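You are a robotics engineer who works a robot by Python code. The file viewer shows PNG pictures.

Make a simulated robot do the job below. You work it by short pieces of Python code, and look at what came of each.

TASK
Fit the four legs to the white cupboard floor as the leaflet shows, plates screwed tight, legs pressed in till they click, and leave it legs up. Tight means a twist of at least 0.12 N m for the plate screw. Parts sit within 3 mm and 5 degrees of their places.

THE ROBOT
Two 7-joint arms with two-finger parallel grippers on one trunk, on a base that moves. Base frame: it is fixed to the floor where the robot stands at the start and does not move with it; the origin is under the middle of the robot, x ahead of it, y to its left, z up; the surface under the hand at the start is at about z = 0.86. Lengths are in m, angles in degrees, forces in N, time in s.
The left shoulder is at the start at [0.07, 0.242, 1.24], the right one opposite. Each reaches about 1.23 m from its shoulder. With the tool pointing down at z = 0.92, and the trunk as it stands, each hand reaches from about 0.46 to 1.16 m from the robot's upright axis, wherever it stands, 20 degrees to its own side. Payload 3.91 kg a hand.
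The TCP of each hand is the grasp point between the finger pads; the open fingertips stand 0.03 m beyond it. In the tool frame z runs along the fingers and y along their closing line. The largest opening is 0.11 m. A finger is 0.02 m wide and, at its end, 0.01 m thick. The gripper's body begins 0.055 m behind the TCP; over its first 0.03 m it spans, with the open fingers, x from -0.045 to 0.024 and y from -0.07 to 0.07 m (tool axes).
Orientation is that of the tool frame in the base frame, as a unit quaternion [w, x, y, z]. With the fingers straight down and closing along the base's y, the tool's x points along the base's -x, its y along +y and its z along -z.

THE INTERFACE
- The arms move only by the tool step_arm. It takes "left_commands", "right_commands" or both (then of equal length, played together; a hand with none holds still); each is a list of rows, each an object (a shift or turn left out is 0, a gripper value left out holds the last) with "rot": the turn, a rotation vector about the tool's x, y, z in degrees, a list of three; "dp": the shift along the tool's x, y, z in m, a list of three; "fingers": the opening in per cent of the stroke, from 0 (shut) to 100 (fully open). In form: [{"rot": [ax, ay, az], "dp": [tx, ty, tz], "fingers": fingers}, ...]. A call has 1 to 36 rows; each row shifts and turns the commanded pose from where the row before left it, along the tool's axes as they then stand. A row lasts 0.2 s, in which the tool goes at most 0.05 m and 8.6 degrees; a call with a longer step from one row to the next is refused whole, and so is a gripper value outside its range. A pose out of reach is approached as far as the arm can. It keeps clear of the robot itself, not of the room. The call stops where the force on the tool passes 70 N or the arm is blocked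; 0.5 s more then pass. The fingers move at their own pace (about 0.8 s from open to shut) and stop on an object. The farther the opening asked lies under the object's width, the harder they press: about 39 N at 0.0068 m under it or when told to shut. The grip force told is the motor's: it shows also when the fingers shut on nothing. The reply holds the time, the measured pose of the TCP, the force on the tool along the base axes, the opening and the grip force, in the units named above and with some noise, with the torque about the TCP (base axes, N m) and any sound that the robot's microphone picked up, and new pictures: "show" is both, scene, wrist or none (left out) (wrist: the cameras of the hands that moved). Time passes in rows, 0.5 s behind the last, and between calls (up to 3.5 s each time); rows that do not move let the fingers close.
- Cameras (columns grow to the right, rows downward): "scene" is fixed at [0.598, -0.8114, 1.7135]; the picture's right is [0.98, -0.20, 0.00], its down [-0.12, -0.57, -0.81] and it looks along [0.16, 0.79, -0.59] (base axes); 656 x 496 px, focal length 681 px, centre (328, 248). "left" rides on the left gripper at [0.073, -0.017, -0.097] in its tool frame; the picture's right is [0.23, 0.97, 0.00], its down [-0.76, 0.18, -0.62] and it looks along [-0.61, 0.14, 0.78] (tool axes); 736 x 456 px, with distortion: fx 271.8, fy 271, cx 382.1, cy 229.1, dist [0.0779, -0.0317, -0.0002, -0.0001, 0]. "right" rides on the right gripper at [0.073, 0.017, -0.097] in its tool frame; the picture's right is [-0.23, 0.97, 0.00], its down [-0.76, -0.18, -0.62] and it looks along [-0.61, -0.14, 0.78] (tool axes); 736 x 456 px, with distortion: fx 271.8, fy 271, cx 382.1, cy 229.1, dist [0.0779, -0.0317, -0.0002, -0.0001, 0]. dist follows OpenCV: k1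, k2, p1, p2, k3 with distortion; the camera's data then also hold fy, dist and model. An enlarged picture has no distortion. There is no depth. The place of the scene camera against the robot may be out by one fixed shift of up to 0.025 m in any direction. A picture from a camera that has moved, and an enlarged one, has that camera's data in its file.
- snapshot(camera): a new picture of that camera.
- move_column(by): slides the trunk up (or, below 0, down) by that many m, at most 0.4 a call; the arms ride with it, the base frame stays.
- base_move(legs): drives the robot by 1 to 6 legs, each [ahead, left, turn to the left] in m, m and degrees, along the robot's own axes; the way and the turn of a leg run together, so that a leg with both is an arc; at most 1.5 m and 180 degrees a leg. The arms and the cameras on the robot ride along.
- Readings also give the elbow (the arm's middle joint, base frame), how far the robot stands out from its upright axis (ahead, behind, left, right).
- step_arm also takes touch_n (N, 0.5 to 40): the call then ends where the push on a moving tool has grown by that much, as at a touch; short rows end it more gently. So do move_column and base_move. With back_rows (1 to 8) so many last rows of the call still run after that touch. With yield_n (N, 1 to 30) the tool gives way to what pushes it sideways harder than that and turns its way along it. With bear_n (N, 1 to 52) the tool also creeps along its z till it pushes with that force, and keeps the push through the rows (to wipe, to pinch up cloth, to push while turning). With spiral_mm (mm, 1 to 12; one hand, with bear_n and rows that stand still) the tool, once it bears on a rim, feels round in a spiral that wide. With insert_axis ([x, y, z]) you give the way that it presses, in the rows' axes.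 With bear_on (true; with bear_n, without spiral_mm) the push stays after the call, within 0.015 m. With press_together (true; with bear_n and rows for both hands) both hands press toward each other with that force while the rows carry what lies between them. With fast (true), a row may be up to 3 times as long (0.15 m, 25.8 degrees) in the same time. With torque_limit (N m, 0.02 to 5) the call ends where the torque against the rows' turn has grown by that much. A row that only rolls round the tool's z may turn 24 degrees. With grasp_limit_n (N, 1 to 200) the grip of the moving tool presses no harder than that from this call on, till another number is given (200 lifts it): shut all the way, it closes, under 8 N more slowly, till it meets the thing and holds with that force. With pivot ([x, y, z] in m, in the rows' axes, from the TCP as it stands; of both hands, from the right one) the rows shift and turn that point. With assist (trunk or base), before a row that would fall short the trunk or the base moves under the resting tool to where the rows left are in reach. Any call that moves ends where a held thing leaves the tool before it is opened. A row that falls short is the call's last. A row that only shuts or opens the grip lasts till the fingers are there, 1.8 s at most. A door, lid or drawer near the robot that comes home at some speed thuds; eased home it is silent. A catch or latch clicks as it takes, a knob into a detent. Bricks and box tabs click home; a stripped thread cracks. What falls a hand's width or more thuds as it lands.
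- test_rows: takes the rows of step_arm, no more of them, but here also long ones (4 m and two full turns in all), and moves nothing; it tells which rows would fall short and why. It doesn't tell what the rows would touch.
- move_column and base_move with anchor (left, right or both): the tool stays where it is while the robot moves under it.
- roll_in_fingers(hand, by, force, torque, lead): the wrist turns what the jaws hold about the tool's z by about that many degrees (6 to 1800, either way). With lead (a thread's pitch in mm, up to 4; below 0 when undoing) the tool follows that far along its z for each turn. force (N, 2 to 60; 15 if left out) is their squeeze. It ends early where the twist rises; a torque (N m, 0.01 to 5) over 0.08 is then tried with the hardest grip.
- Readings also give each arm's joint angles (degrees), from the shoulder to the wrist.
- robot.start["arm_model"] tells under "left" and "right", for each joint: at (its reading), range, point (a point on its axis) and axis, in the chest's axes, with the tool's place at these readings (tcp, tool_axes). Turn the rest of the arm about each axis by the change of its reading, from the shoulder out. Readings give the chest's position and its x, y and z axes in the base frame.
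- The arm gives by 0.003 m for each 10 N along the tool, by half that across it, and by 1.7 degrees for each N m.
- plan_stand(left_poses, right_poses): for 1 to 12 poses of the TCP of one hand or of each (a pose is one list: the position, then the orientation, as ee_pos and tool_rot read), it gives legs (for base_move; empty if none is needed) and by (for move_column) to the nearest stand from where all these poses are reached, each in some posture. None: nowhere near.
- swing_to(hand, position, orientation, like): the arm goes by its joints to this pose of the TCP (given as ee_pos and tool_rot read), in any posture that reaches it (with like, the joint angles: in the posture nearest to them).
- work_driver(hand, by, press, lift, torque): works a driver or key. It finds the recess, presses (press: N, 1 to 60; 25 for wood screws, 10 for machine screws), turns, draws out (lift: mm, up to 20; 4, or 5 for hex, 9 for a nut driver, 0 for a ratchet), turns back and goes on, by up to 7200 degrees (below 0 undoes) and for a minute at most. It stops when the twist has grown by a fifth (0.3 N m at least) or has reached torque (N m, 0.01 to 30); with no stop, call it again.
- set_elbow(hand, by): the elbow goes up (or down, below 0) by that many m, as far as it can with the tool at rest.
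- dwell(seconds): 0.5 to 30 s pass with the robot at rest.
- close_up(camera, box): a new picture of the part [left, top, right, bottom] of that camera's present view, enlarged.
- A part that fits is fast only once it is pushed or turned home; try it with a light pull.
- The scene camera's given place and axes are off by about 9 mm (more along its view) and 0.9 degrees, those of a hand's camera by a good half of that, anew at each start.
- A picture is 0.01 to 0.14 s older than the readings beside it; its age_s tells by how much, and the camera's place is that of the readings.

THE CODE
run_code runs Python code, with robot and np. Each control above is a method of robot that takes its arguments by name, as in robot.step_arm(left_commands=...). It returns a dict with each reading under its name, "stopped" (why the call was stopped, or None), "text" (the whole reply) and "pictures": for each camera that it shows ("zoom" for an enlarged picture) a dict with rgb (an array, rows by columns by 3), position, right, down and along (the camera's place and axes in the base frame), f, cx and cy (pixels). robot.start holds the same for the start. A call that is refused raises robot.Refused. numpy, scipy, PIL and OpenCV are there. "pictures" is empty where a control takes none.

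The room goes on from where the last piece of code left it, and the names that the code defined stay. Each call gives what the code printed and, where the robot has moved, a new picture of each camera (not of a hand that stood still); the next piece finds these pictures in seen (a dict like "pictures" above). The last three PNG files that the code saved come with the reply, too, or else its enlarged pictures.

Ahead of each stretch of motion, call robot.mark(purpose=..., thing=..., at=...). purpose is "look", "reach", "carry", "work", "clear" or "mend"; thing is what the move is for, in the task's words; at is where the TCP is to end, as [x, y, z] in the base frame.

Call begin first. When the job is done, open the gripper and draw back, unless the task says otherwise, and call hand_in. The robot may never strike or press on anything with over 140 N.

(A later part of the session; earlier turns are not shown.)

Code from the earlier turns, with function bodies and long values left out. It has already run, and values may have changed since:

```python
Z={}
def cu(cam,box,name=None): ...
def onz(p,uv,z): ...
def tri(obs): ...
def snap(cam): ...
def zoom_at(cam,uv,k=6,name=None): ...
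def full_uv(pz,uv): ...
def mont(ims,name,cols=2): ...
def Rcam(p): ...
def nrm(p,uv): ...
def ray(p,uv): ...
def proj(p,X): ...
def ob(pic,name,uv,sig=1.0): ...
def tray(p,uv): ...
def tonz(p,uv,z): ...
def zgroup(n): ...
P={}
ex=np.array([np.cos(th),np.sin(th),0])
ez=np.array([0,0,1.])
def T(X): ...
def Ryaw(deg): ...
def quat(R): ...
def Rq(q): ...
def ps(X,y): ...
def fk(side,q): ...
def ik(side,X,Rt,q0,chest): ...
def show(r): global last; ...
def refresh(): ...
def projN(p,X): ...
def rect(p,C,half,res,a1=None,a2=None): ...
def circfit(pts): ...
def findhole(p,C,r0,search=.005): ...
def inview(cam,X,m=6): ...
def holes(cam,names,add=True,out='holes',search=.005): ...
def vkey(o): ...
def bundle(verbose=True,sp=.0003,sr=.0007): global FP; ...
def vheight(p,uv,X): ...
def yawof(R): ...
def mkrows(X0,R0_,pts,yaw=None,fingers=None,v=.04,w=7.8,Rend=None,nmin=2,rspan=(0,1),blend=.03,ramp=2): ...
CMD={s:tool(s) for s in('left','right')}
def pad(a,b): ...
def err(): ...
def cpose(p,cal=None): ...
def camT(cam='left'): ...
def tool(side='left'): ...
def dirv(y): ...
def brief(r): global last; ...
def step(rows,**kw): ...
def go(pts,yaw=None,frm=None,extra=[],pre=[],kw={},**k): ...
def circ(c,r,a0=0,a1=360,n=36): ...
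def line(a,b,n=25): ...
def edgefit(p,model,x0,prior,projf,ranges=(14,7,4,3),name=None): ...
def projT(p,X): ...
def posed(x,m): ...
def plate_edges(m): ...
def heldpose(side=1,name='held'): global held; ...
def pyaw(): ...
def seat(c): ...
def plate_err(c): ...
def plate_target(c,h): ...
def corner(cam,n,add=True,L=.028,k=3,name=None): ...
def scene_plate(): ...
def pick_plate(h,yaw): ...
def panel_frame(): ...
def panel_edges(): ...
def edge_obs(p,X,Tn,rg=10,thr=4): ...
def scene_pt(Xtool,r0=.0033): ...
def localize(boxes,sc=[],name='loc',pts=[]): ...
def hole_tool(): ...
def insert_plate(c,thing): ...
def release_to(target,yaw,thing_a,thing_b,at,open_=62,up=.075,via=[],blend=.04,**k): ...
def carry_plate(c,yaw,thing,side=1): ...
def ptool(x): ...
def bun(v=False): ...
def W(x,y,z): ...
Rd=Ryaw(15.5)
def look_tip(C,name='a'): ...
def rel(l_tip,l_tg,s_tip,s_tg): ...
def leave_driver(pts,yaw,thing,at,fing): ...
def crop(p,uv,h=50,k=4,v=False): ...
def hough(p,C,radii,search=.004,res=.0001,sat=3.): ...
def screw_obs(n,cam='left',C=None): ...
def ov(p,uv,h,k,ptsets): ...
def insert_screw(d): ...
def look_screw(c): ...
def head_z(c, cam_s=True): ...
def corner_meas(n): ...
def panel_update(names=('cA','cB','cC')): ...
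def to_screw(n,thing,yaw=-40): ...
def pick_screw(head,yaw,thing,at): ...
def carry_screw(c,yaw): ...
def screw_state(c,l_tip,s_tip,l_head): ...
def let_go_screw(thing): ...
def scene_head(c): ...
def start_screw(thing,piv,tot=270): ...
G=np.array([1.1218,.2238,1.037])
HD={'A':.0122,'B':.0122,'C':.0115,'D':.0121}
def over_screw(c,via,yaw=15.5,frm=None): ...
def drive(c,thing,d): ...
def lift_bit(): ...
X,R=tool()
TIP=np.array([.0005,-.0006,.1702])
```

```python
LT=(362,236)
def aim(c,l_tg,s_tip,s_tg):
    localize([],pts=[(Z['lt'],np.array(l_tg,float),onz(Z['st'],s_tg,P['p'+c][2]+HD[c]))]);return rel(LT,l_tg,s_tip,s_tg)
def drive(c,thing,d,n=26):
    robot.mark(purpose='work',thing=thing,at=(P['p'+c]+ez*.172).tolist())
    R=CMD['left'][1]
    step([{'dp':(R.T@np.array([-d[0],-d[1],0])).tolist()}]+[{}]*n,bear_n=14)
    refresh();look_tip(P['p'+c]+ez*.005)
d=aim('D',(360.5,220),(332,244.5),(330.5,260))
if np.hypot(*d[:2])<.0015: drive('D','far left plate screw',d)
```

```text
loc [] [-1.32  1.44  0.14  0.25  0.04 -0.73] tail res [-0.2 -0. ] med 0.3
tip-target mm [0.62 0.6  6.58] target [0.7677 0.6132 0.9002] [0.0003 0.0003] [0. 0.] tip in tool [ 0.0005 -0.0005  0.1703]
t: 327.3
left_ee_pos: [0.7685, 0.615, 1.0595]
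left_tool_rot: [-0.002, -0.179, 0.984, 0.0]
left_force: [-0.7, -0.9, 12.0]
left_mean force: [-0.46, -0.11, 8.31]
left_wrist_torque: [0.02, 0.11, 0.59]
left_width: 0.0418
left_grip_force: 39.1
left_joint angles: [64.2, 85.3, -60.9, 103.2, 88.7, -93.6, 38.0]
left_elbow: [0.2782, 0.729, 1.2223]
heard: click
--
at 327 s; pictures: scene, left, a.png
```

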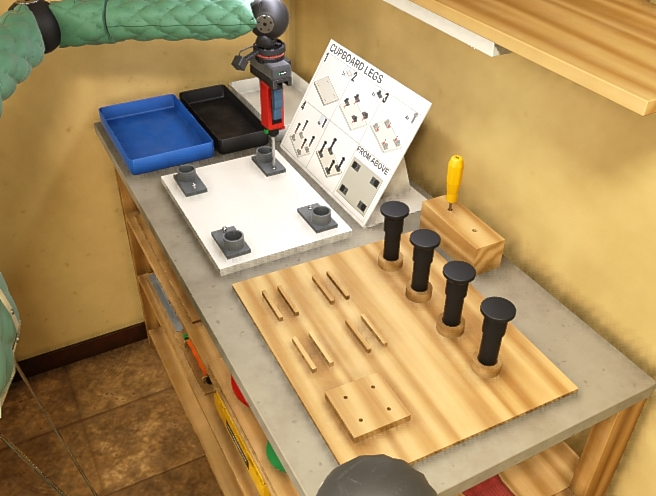

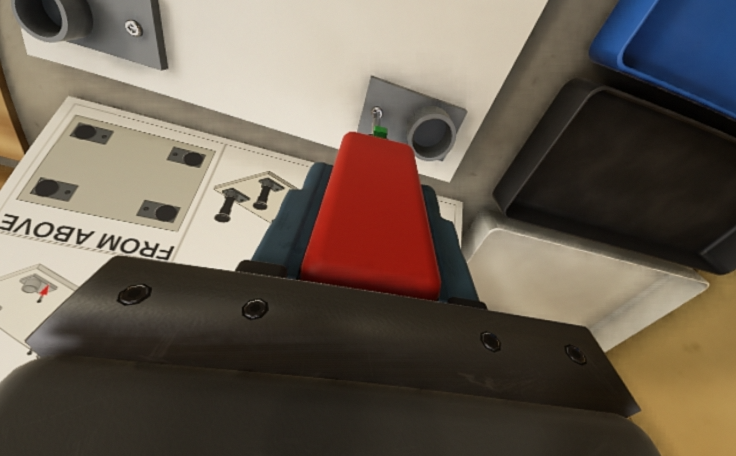

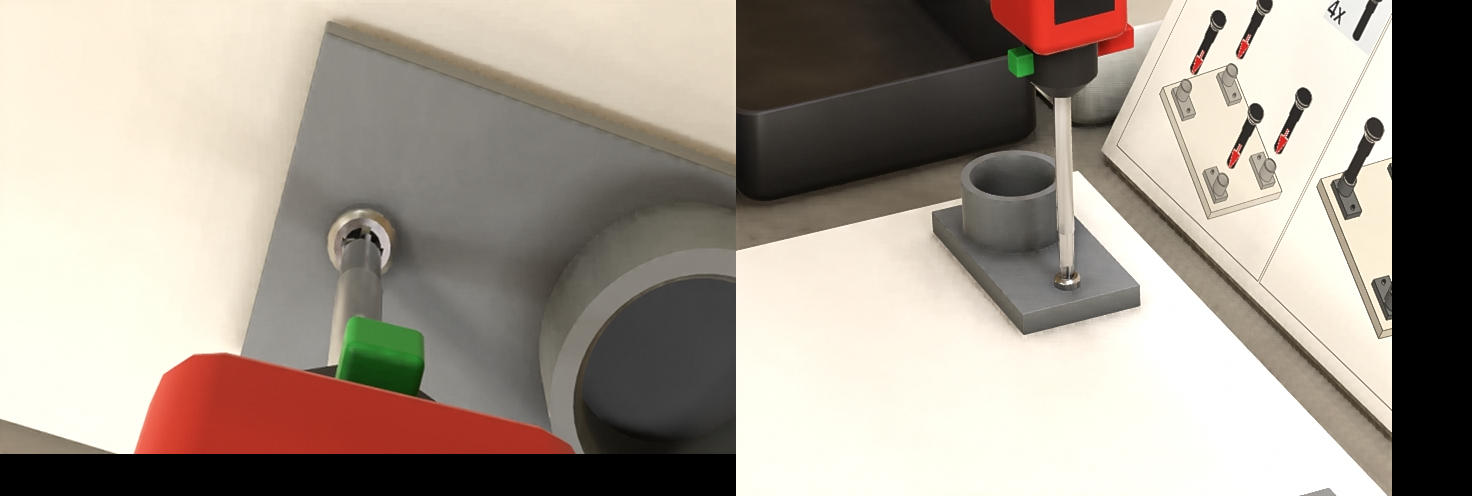

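```python
def lift_bit():
    tq=last['left_wrist_torque'][2];a=max(0,(tq-.16)/.355)+1.1
    step([{'dp':[0,0,-.0025]},{'dp':[0,0,-.002],'rot':[0,0,-a*.5]},{'rot':[0,0,-a*.5]}])
    assert abs(last['left_wrist_torque'][2])<.11
    step([{'dp':[0,0,-.0007],'rot':[0,0,-.2]}]*3+[{'dp':[0,0,-.002]}]*3,touch_n=5)
    assert last['left_force'][2]>-5.5 and not last['stopped']
    refresh();X=(tool()[0]+np.array(last['left_ee_pos']))/2;CMD['left']=(np.r_[CMD['left'][0][:2]*.5+X[:2]*.5,X[2]],CMD['left'][1]);err()
robot.mark(purpose='carry',thing='electric driver',at=(P['pB']+ez*.188).tolist())
lift_bit()
over_screw('B',[CMD['left'][0]+ez*.035],yaw=22)
```

```text
t: 328.3
left_ee_pos: [0.7699, 0.615, 1.0597]
left_tool_rot: [-0.002, -0.189, 0.982, 0.003]
left_force: [0.3, -1.2, 2.2]
left_wrist_torque: [-0.04, -0.01, -0.02]
left_width: 0.0418
left_grip_force: 38.9
left_joint angles: [64.2, 85.2, -60.8, 103.5, 88.5, -93.9, 39.4]
left_elbow: [0.2782, 0.729, 1.2223]
--
t: 329.8
left_ee_pos: [0.7678, 0.6152, 1.0651]
left_tool_rot: [0.001, -0.193, 0.981, 0.0]
left_force: [-0.3, -0.5, -2.2]
left_wrist_torque: [0.01, 0.01, 0.02]
left_width: 0.0418
left_grip_force: 38.4
left_joint angles: [64.3, 85.5, -60.5, 103.7, 88.8, -93.9, 39.8]
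left_elbow: [0.2728, 0.7284, 1.2222]
--
tool [0.7665 0.6142 1.0658] yaw 22.11 err mm [-0.85 -0.42  0.37] deg [ 0.23 -0.25 -0.31]
t: 332.5
left_ee_pos: [0.5762, 0.5592, 1.0775]
left_tool_rot: [0.001, -0.193, 0.981, 0.0]
left_force: [0.5, -1.0, -3.2]
left_wrist_torque: [0.03, 0.0, 0.02]
left_width: 0.0418
left_grip_force: 38.9
left_joint angles: [64.6, 106.2, -65.5, 128.3, 95.1, -85.4, 45.6]
left_elbow: [0.0975, 0.7208, 1.3064]
--
tool [0.5765 0.5589 1.077 ] yaw 22.19 err mm [ 0.27 -0.61  0.52] deg [ 0.15 -0.27  0.19]
at 333 s; pictures: scene, left, a.png
```

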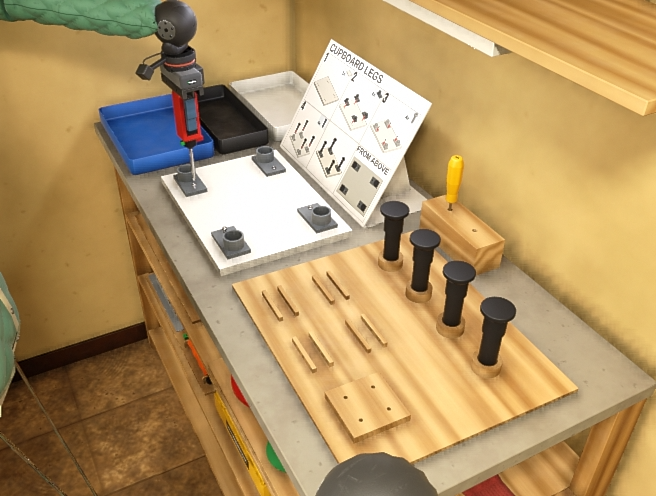

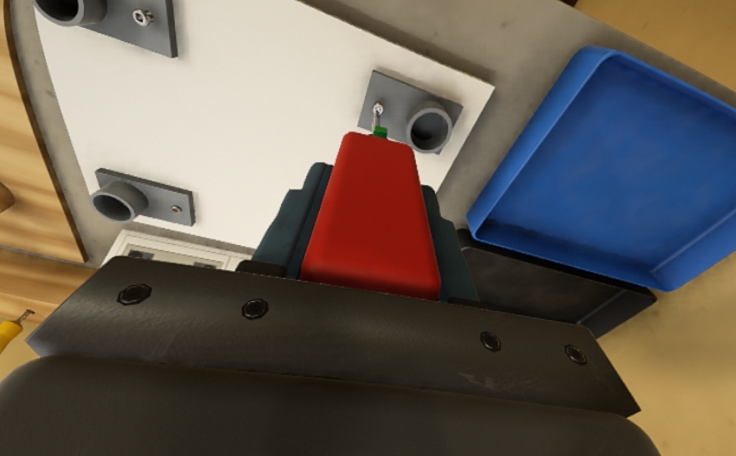

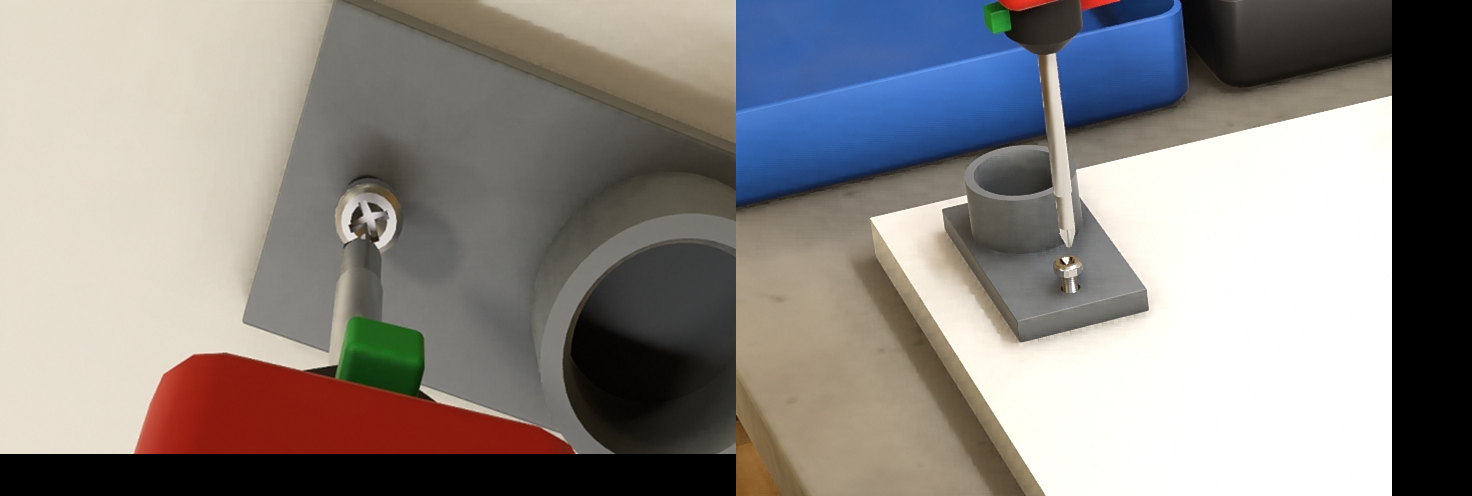

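```python
d=aim('B',(369,220),(333.5,246.5),(332,262.5))
if np.hypot(*d[:2])<.0018: drive('B','near left plate screw',d,25)
```

```text
loc [] [-1.67  0.08 -0.35  1.45 -0.46 -1.  ] tail res [-0.3  0. ] med 0.36
tip-target mm [ 1.1  -0.5   7.19] target [0.5764 0.5572 0.9002] [0.0002 0.0002] [0. 0.] tip in tool [ 0.0008 -0.0005  0.1698]
t: 337.9
left_ee_pos: [0.577, 0.5591, 1.0599]
left_tool_rot: [0.0, -0.2, 0.98, 0.002]
left_force: [-2.0, 0.1, 9.1]
left_mean force: [-0.94, -0.31, 7.51]
left_wrist_torque: [-0.02, 0.16, 0.56]
left_width: 0.0418
left_grip_force: 38.7
left_joint angles: [63.3, 106.0, -66.8, 128.2, 93.8, -83.6, 46.7]
left_elbow: [0.1014, 0.7253, 1.3058]
heard: click
--
at 338 s; pictures: scene, left, a.png
```

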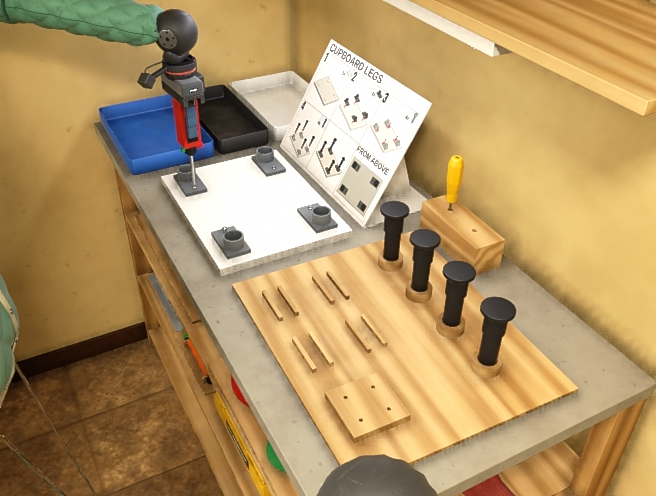

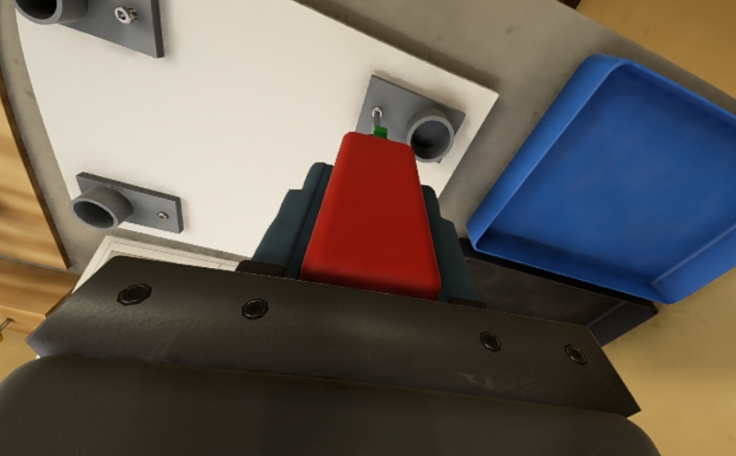

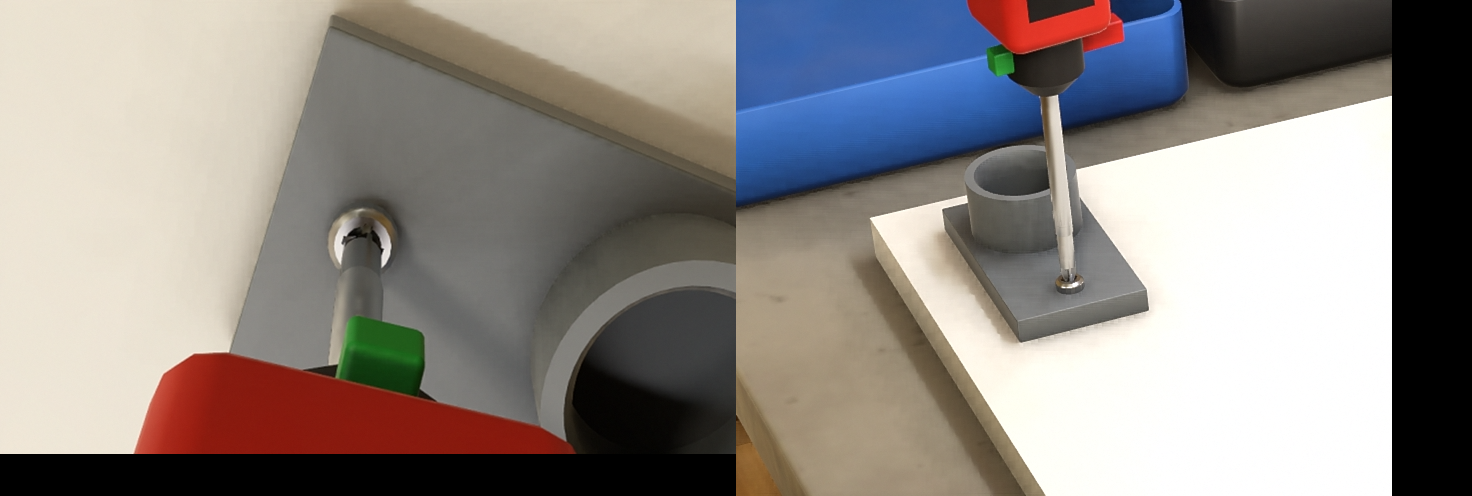

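```python
robot.mark(purpose='carry',thing='electric driver',at=(P['pA']+ez*.188).tolist())
lift_bit()
over_screw('A',[CMD['left'][0]+ez*.035],yaw=18)
```

```text
t: 339.0
left_ee_pos: [0.5759, 0.5602, 1.0599]
left_tool_rot: [0.002, -0.21, 0.978, 0.0]
left_force: [-0.1, 0.7, 0.8]
left_wrist_torque: [-0.05, 0.04, 0.02]
left_width: 0.0418
left_grip_force: 38.7
left_joint angles: [63.3, 106.3, -66.8, 128.3, 94.0, -83.1, 47.5]
left_elbow: [0.1034, 0.7206, 1.308]
--
t: 340.5
left_ee_pos: [0.5764, 0.5606, 1.0671]
left_tool_rot: [0.0, -0.214, 0.977, 0.001]
left_force: [-0.1, 0.3, -2.5]
left_wrist_torque: [0.0, -0.05, -0.02]
left_width: 0.0418
left_grip_force: 38.8
left_joint angles: [63.4, 106.3, -65.9, 128.3, 94.5, -84.1, 48.1]
left_elbow: [0.1034, 0.7206, 1.308]
--
tool [0.5749 0.5591 1.0667] yaw 24.7 err mm [-0.5  -0.78 -0.2 ] deg [ 0.23 -0.12 -0.13]
t: 343.2
left_ee_pos: [0.6313, 0.3724, 1.0764]
left_tool_rot: [0.0, -0.157, 0.988, 0.001]
left_force: [0.0, -0.3, -2.5]
left_wrist_torque: [-0.02, -0.05, 0.03]
left_width: 0.0418
left_grip_force: 38.5
left_joint angles: [61.5, 85.1, -56.2, 135.7, 92.0, -95.3, 68.1]
left_elbow: [0.2773, 0.7256, 1.2219]
--
tool [0.6309 0.3717 1.0762] yaw 18.1 err mm [-0.12  0.54 -0.24] deg [0.11 0.03 0.1 ]
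at 343 s; pictures: scene, left, a.png
```

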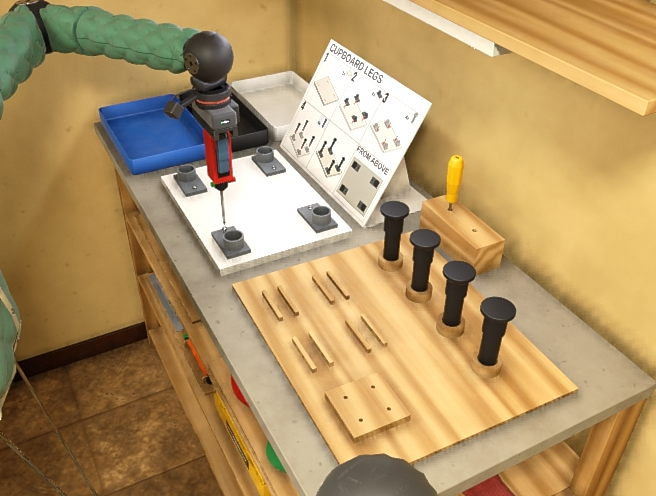

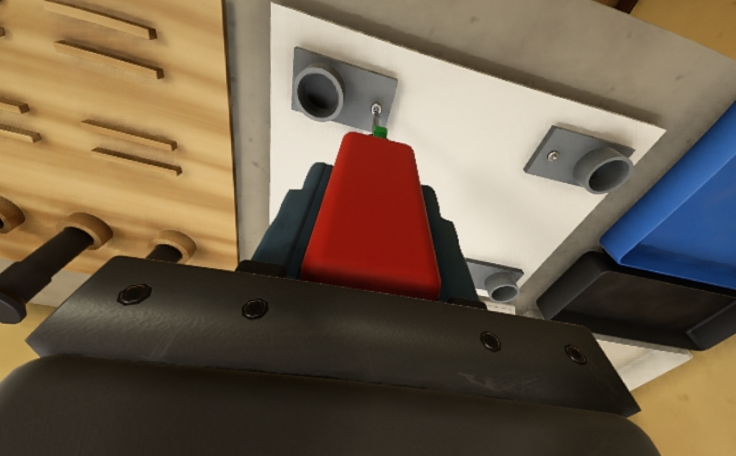

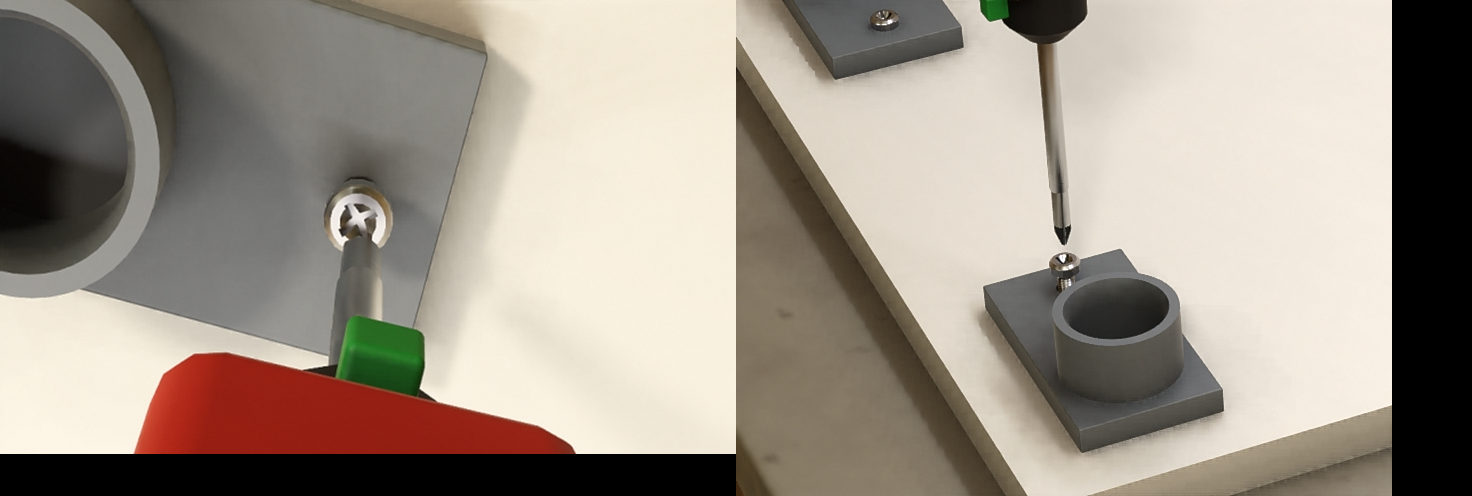

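```python
d=aim('A',(358,221),(328,244.5),(328.5,260))
if np.hypot(*d[:2])<.0018: drive('A','near right plate screw',d,25)
```

```text
loc [] [-0.72  0.43  0.15 -0.34 -0.79 -0.05] tail res [-0.3  0.1] med 0.2
tip-target mm [0.27 0.97 5.83] target [0.6309 0.3699 0.9002] [0.0001 0.0001] [0. 0.] tip in tool [ 0.0007 -0.0005  0.1703]
t: 348.6
left_ee_pos: [0.6326, 0.3701, 1.0605]
left_tool_rot: [-0.002, -0.168, 0.986, 0.003]
left_force: [-2.0, 0.0, 11.0]
left_mean force: [-0.67, 0.17, 8.08]
left_wrist_torque: [0.12, 0.21, 0.59]
left_width: 0.0418
left_grip_force: 39.0
left_joint angles: [60.0, 84.7, -57.0, 135.6, 90.2, -94.3, 69.4]
left_elbow: [0.2808, 0.726, 1.2142]
heard: click
--
at 349 s; pictures: scene, left, a.png
```

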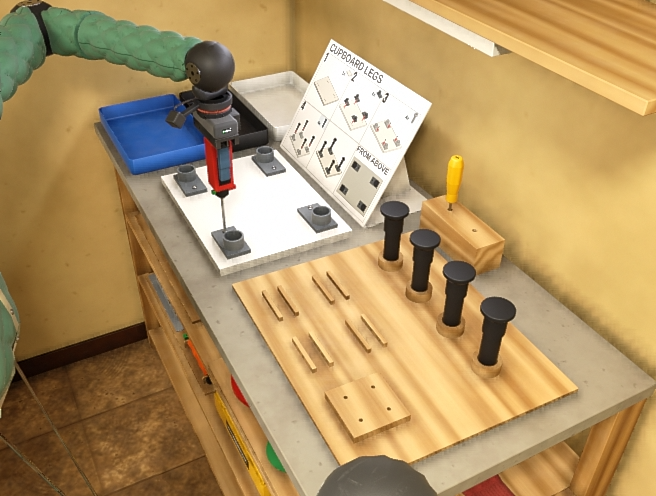

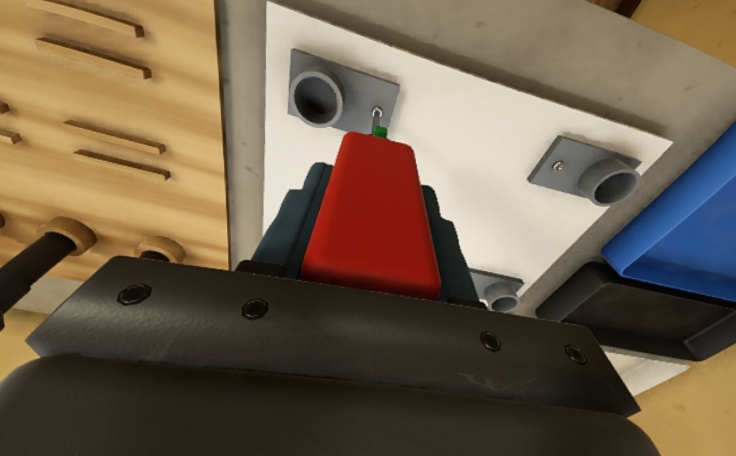

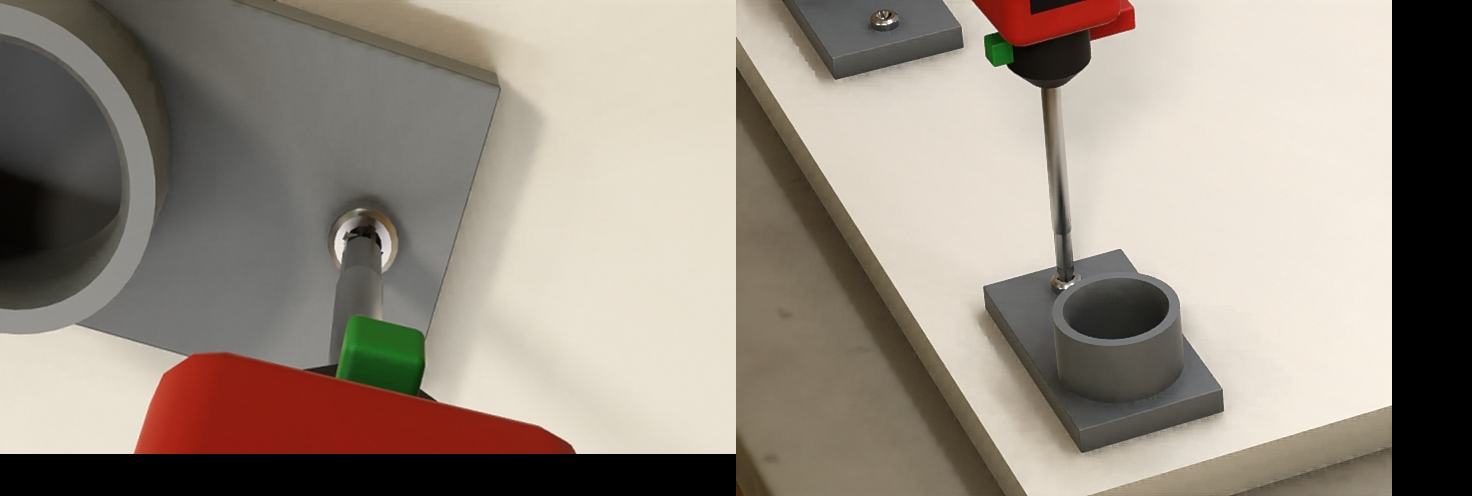

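```python
robot.mark(purpose='carry',thing='electric driver',at=G.tolist())
lift_bit()
Xt=np.r_[(P['ehole']-Rd@TIP)[:2],1.109]
go([np.r_[CMD['left'][0][:2],1.112],W(.99,.022,1.114),W(1.09,-.07,1.114),Xt],15.5,blend=.03)
refresh();err();look_tip(P['ehole'],'b')
```

```text
t: 349.7
left_ee_pos: [0.6322, 0.3703, 1.0606]
left_tool_rot: [0.0, -0.178, 0.984, 0.002]
left_force: [-0.7, -0.7, 0.4]
left_wrist_torque: [0.03, -0.07, 0.0]
left_width: 0.0418
left_grip_force: 38.5
left_joint angles: [60.0, 84.9, -56.9, 135.8, 90.2, -94.1, 70.6]
left_elbow: [0.2803, 0.7275, 1.2166]
--
t: 351.2
left_ee_pos: [0.6315, 0.3709, 1.0665]
left_tool_rot: [0.0, -0.182, 0.983, 0.003]
left_force: [0.7, 0.2, -3.2]
left_wrist_torque: [-0.03, 0.04, -0.01]
left_width: 0.0418
left_grip_force: 39.6
left_joint angles: [60.4, 84.9, -56.3, 135.9, 91.0, -94.8, 71.1]
left_elbow: [0.2814, 0.726, 1.2179]
--
tool [0.6299 0.3696 1.0666] yaw 20.8 err mm [-0.81 -0.62  0.07] deg [ 0.3   0.07 -0.12]
t: 354.9
left_ee_pos: [1.1211, 0.2251, 1.1088]
left_tool_rot: [-0.001, -0.138, 0.99, 0.0]
left_force: [-0.4, 0.1, -3.3]
left_wrist_torque: [0.03, -0.01, -0.03]
left_width: 0.0418
left_grip_force: 38.3
left_joint angles: [83.9, 32.1, -69.7, 65.9, 77.8, -102.9, 47.2]
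left_elbow: [0.6759, 0.4525, 1.2026]
--
tool [1.121  0.224  1.1088] yaw 15.88 err mm [-0.36 -0.21 -0.24] deg [0.26 0.   0.38]
at 355 s; pictures: scene, left, b.png
```

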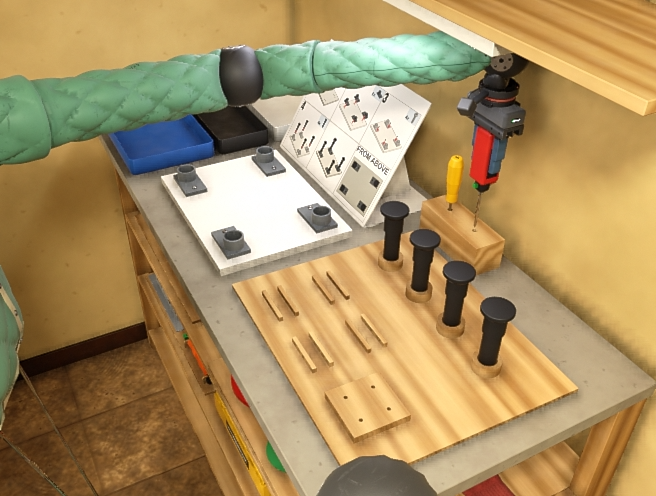

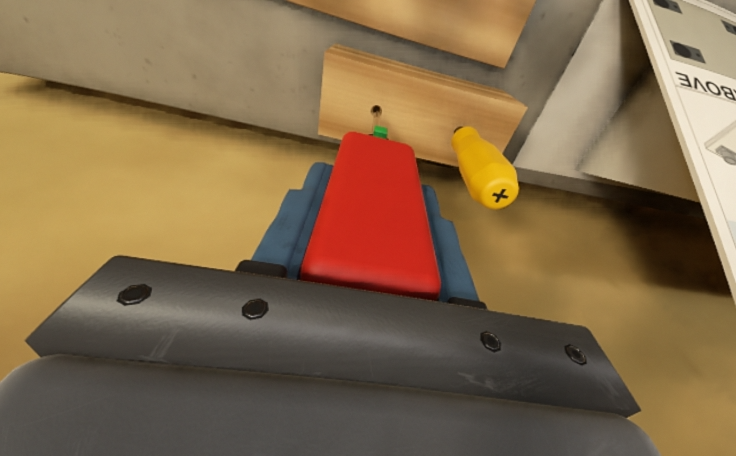

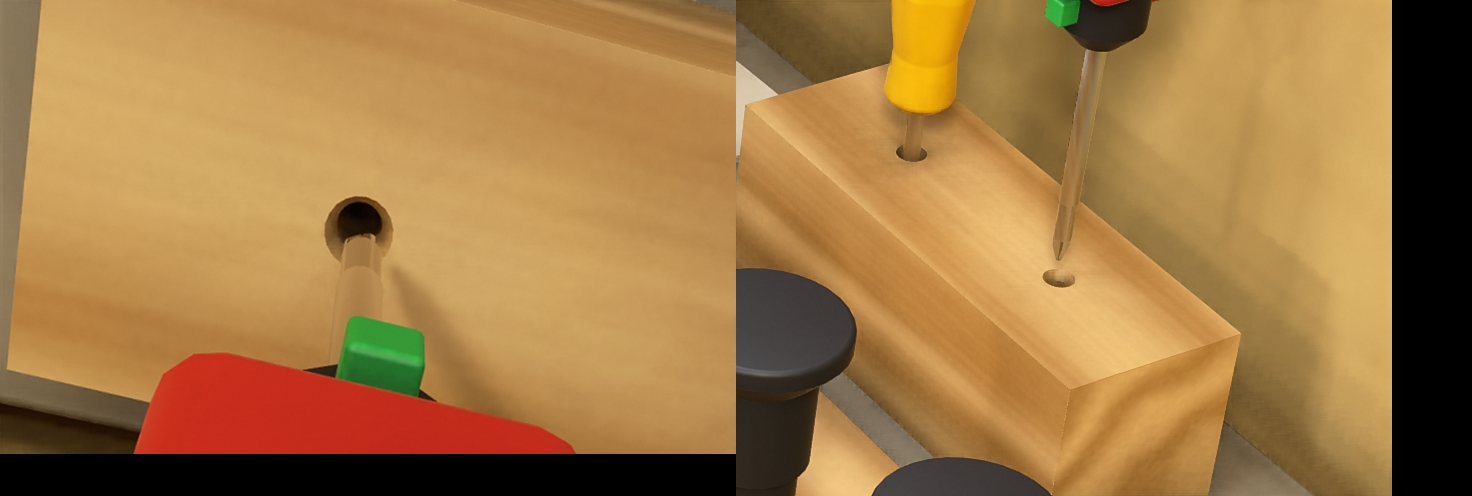

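```python
d=rel(LT,(358.5,230),(322.5,260),(322.5,278));X=CMD['left'][0]
go([X-[d[0]*.7,d[1]*.7,.006],np.r_[(X-d*.7)[:2],1.0352]],v=.005,blend=.002,ramp=1,extra=[{},{}],kw=dict(touch_n=5))
refresh();err();panel_update()
zoom_at('scene',inview('scene',P['g1']-ez*.065),5.5,'Sg1');zoom_at('scene',inview('scene',P['g4']-ez*.065),5,'Sg4');cu('scene',[430,130,540,245],'b');
```

```text
tip-target mm [-1.25 -0.01  7.53] target [1.1218 0.2242 0.9303] [0. 0.] [0.0001 0.0001] tip in tool [ 0.0007 -0.0004  0.1709]
t: 358.6
left_ee_pos: [1.1248, 0.2238, 1.0371]
left_tool_rot: [-0.004, -0.134, 0.991, 0.002]
left_force: [-0.7, 0.3, 1.6]
left_mean force: [-0.76, 0.08, 0.58]
left_wrist_torque: [0.01, 0.16, 0.01]
left_width: 0.0418
left_grip_force: 39.1
left_joint angles: [79.9, 31.9, -70.8, 65.3, 76.1, -98.8, 46.2]
left_elbow: [0.6747, 0.4464, 1.1691]
--
tool [1.1237 0.2234 1.0363] yaw 15.3 err mm [ 1.4  -0.74  1.15] deg [ 0.29  0.21 -0.2 ]
edges 50 of 50 median px 0.0 inl 1.0
edges 50 of 50 median px 0.0 inl 1.0
edges 50 of 50 median px 0.0 inl 1.0
panel shift mm [-0.46 -0.44] deg -0.16 res [0.1  0.12 0.13]
at 359 s; pictures: scene, left, Sg1.png, Sg4.png, b.png
```

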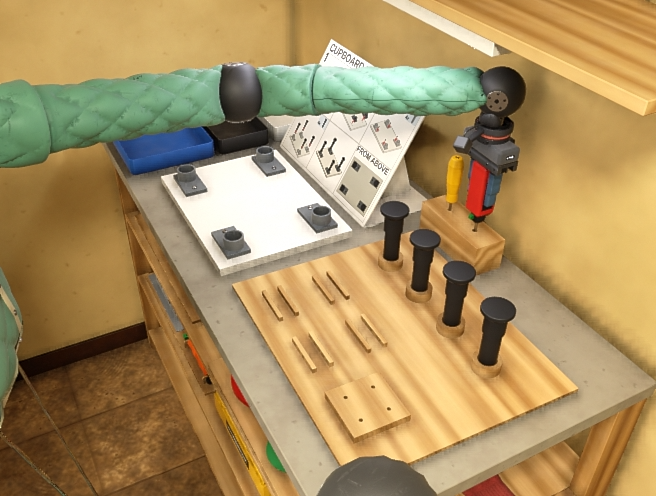

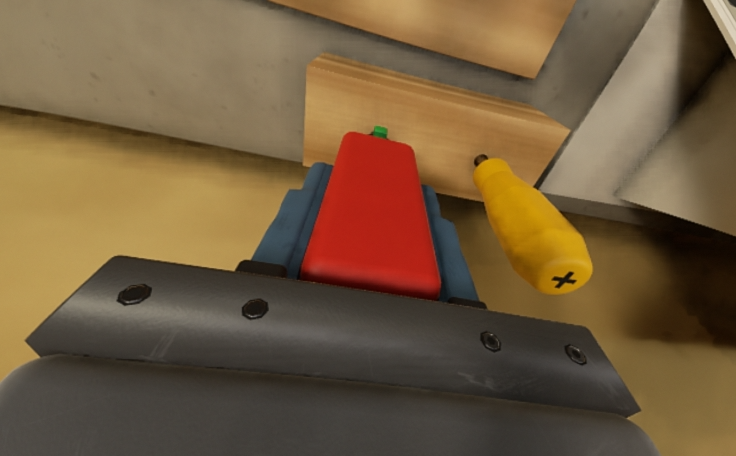

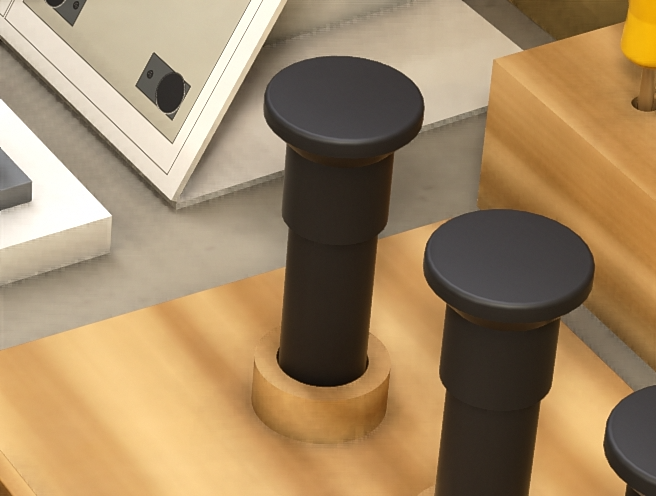

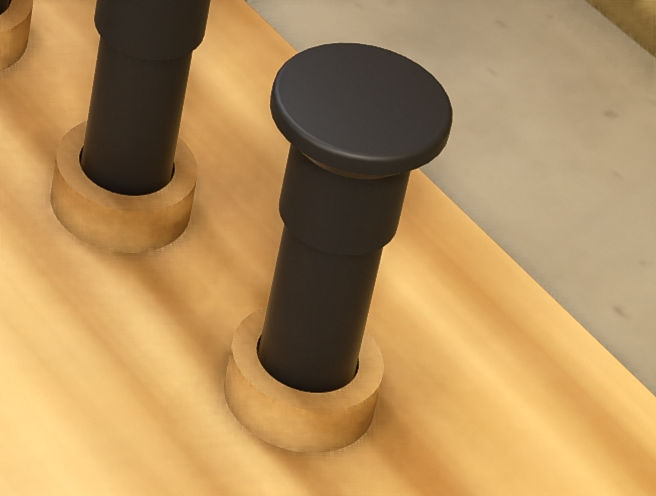

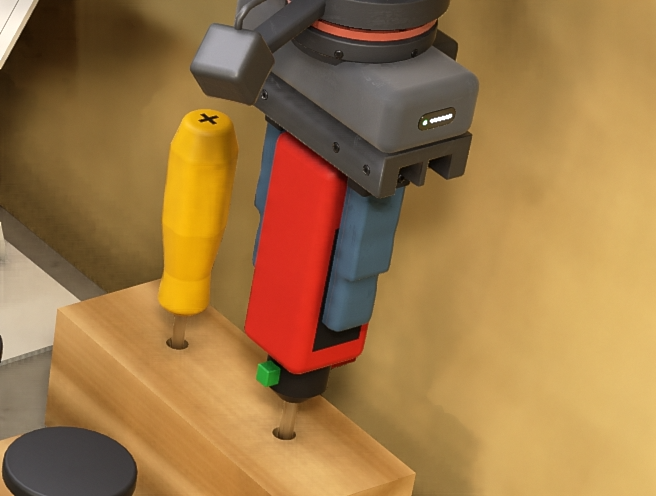

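```python
p=Z['Sg1'];g=P['g1']
def wid(p,a,b,z): return np.linalg.norm(onz(p,a,z)-onz(p,b,z))
print('disc',wid(p,(264,101),(425,107),1.0),'sleeve',wid(p,(283,205),(389,212),.96),'shank',wid(p,(280,350),(367,357),.892),'ring',wid(p,(253,355),(391,362),.89),'ring z',vheight(p,(322,358),g))
CMD['left']=(CMD['left'][0]+ez*.001,CMD['left'][1]);X=CMD['left'][0]
robot.mark(purpose='clear',thing='electric driver',at=X.tolist());step([{'fingers':60}]);assert last['left_width']>.06
CMD['left']=(X-ez*.001,CMD['left'][1])
robot.mark(purpose='reach',thing='first leg',at=(g+ez*.001).tolist())
rows,_,_=mkrows(*CMD['left'],[X-ex*.03+ez*.028,W(1.05,-.085,1.065),np.r_[g[:2],1.055]],15.5,blend=.04,v=.03)
Xc,Rc=CMD['left']
for w in rows:
    if Xc@ex<1.08: w['fingers']=72;break
    Xc=Xc+Rc@np.array(w['dp'])
step(rows);refresh();err()
cu('left',[260,110,490,290],'a');cu('scene',[360,120,520,290],'b');
```

```text
disc 0.05611338954135213 sleeve 0.03747327962325271 shank 0.03181696496721571 ring 0.05045207623757881 ring z 0.8896019550994004
t: 360.3
left_ee_pos: [1.1235, 0.2249, 1.0376]
left_tool_rot: [-0.003, -0.133, 0.991, 0.004]
left_force: [0.1, 0.0, 0.2]
left_mean force: [0.08, -0.14, -0.62]
left_wrist_torque: [0.0, -0.04, -0.02]
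left_width: 0.0657
left_grip_force: 0.2
left_joint angles: [79.9, 32.2, -70.7, 65.7, 76.2, -98.7, 46.3]
left_elbow: [0.6692, 0.4521, 1.1688]
--
t: 362.4
left_ee_pos: [0.9498, 0.2246, 1.0541]
left_tool_rot: [0.0, -0.133, 0.991, 0.001]
left_force: [0.6, 0.0, 0.6]
left_wrist_torque: [-0.01, 0.03, 0.02]
left_width: 0.0789
left_grip_force: 0.1
left_joint angles: [74.9, 46.8, -67.7, 97.5, 80.9, -101.9, 63.0]
left_elbow: [0.5845, 0.5614, 1.1515]
--
tool [0.9495 0.2245 1.0539] yaw 15.31 err mm [ 0.28 -0.09 -1.13] deg [-0.   -0.06 -0.19]
at 362 s; pictures: scene, left, a.png, b.png
```

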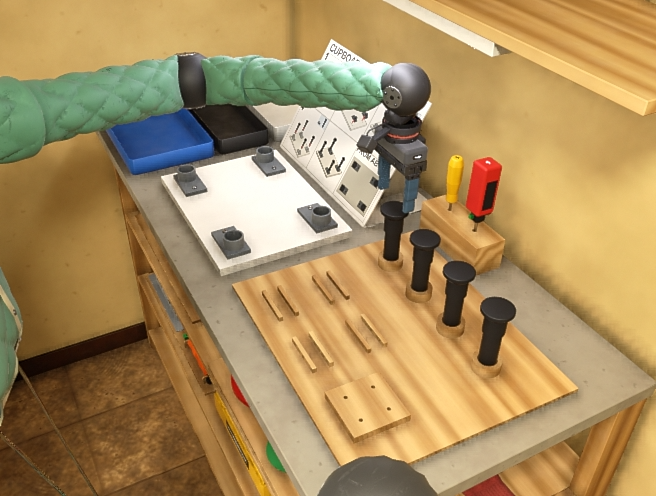

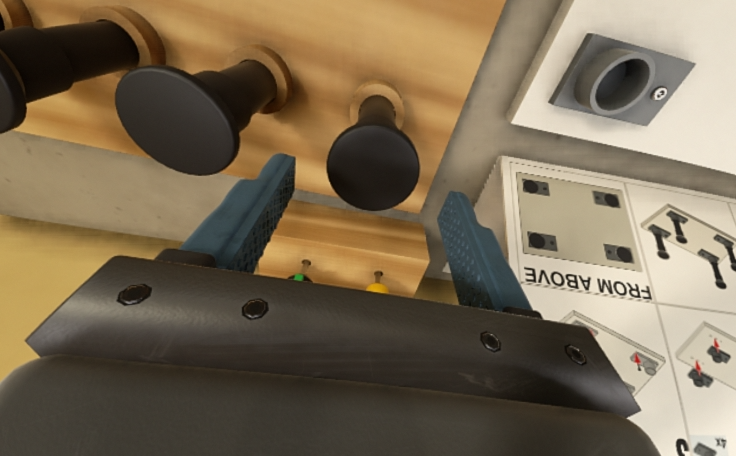

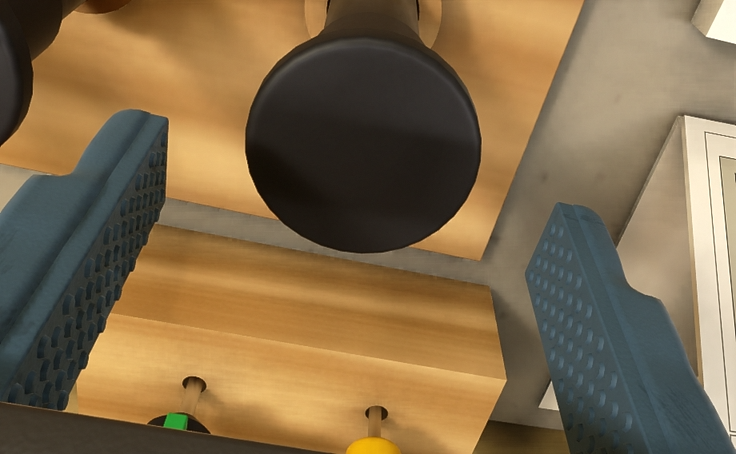

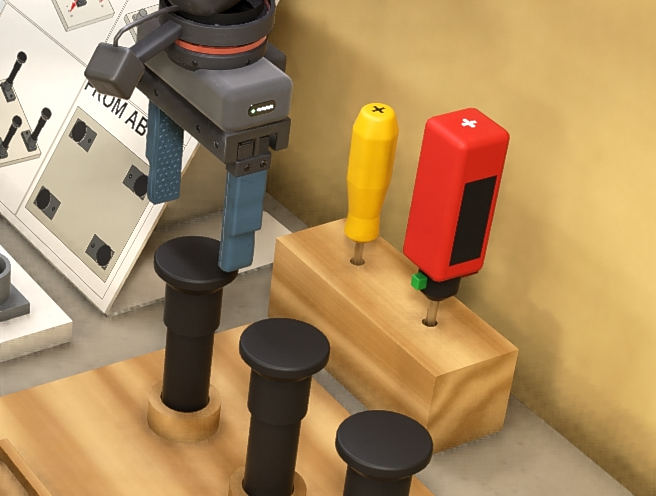

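```python
localize([[480,0,736,190]]);err()
def disc_fit(p,C,r=.028,free_r=.001):
    o,_=cpose(p);a=np.degrees(np.arctan2(*(C-o)[1::-1]))
    x=edgefit(p,lambda x:circ(C+np.r_[x[:2],0],x[2],a-88,a+88,50),[0,0,r],np.array([.004,.004,free_r]),projN,ranges=(16,8,4,3))
    return C+np.r_[x[:2],0],x[2]
C=P['g1']-ez*.0015;c1,r1=disc_fit(Z['a'],C);i1=edgefit.im;c2,r2=disc_fit(Z['Sg1'],C);mont([i1,edgefit.im],'c')
gw,e=tri([(Z['a'],projN(Z['a'],c1)),(Z['Sg1'],projN(Z['Sg1'],c2))]);print(c1,r1,c2,r2,gw,e)
```

```text
loc [120] [-0.42  0.17  0.17 -0.17  0.04  0.89] tail res [] med 0.01
tool [0.9499 0.2242 1.0538] yaw 15.27 err mm [ 0.7  -0.34 -1.15] deg [ 0.03 -0.05 -0.23]
edges 50 of 50 median px 0.01 inl 1.0
edges 50 of 50 median px 0.12 inl 1.0
[0.9508 0.2244 1.002 ] 0.027833029269339553 [0.9509 0.2262 1.002 ] 0.027532497923232032 [0.9502 0.2241 1.0035] [0.0001 0.0001]
at 362 s; pictures: loc.png, c.png
```

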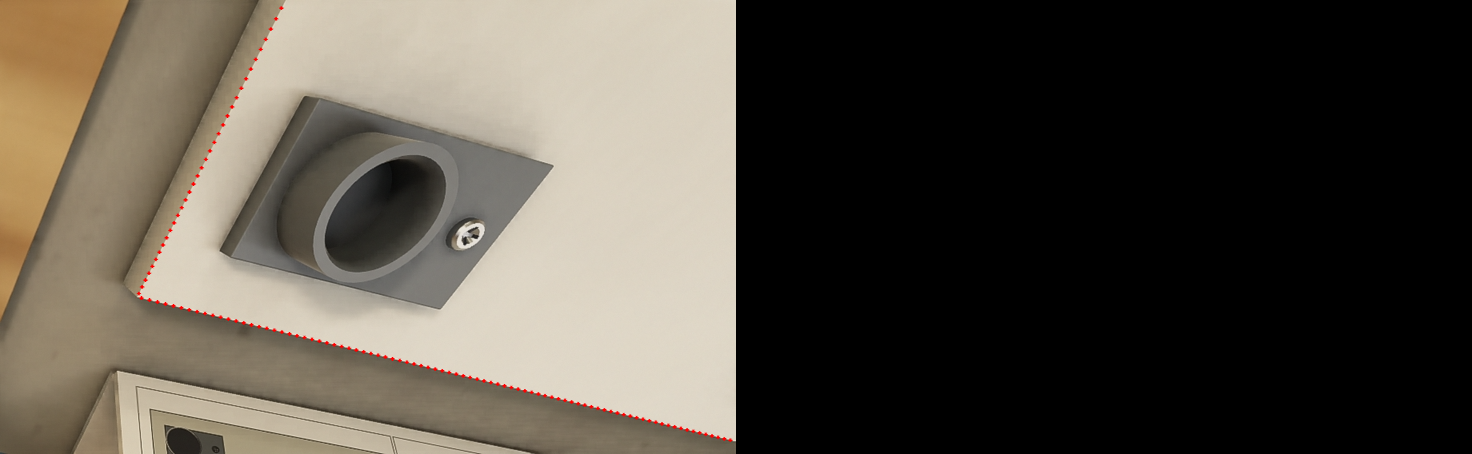

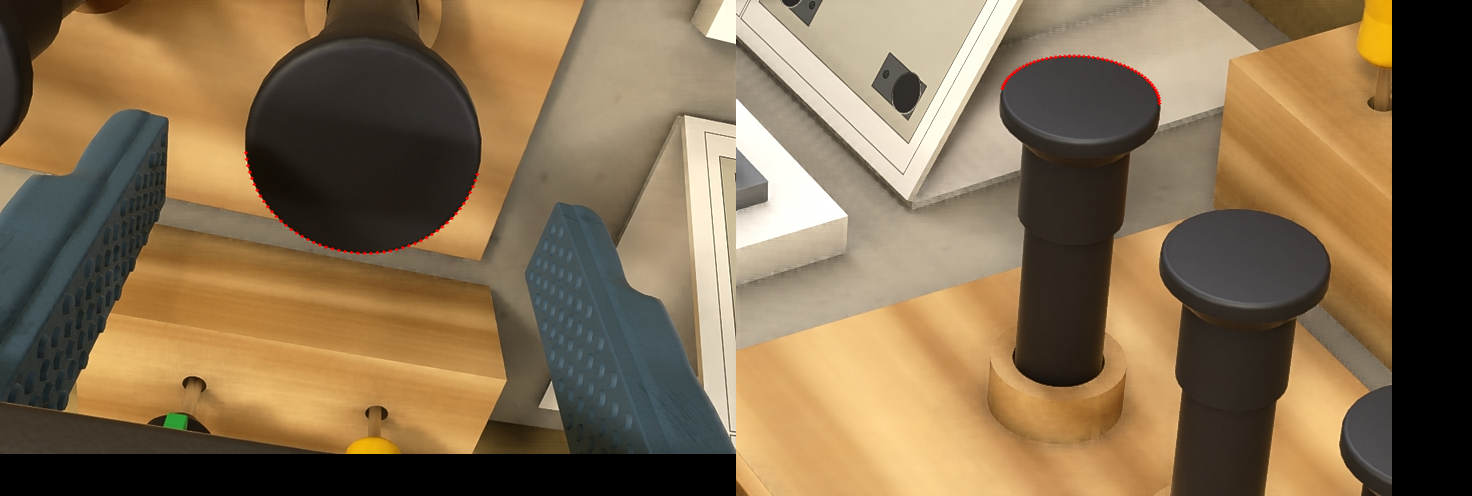

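```python
def socket(c): return seat(c)[0]+ez*.0246
def pick_leg(gw,c,thing,hover=1.066,zc=1.072):
    X,R=tool();C=CMD['left'][0]
    go([np.r_[gw[:2],1.002]],15.5,frm=(X*.7+C*.3,CMD['left'][1]),v=.02,extra=[{},{'fingers':0}])
    assert .051<last['left_width']<.058 and not last['stopped']
    X=CMD['left'][0];Sx=socket(c)
    robot.mark(purpose='carry',thing=thing,at=[float(Sx[0]),float(Sx[1]),1.02])
    go([np.r_[X[:2],zc],np.r_[Sx[:2],zc],np.r_[Sx[:2],hover]],15.5,blend=.03,ramp=3)
    refresh();err();look_leg(c)
def look_leg(c):
    Z['lt']=zoom_at('left',(375,135),4);Z['st']=zoom_at('scene',inview('scene',socket(c)+ez*.06),4.5);mont([Z['lt']['rgb'],Z['st']['rgb']],'a')
pick_leg(gw,'D','first leg',zc=1.078)
```

```text
t: 364.4
left_ee_pos: [0.9513, 0.2243, 1.0043]
left_tool_rot: [-0.003, -0.134, 0.991, 0.002]
left_force: [-0.6, 0.0, 0.5]
left_mean force: [-0.02, 0.17, 0.4]
left_wrist_torque: [0.03, 0.04, -0.02]
left_width: 0.0543
left_grip_force: 39.6
left_joint angles: [71.7, 46.6, -68.6, 97.0, 78.3, -99.2, 62.3]
left_elbow: [0.5799, 0.5629, 1.1279]
--
t: 368.8
left_ee_pos: [0.7538, 0.6646, 1.0675]
left_tool_rot: [-0.003, -0.134, 0.991, 0.0]
left_force: [-0.6, 0.9, 0.1]
left_wrist_torque: [0.03, 0.01, 0.0]
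left_width: 0.0543
left_grip_force: 38.4
left_joint angles: [65.6, 88.1, -62.4, 100.4, 89.7, -93.3, 27.4]
left_elbow: [0.2556, 0.7316, 1.2347]
--
tool [0.7534 0.6645 1.0677] yaw 15.37 err mm [0.05 0.03 1.71] deg [ 0.08  0.3  -0.13]
at 369 s; pictures: scene, left, a.png
```

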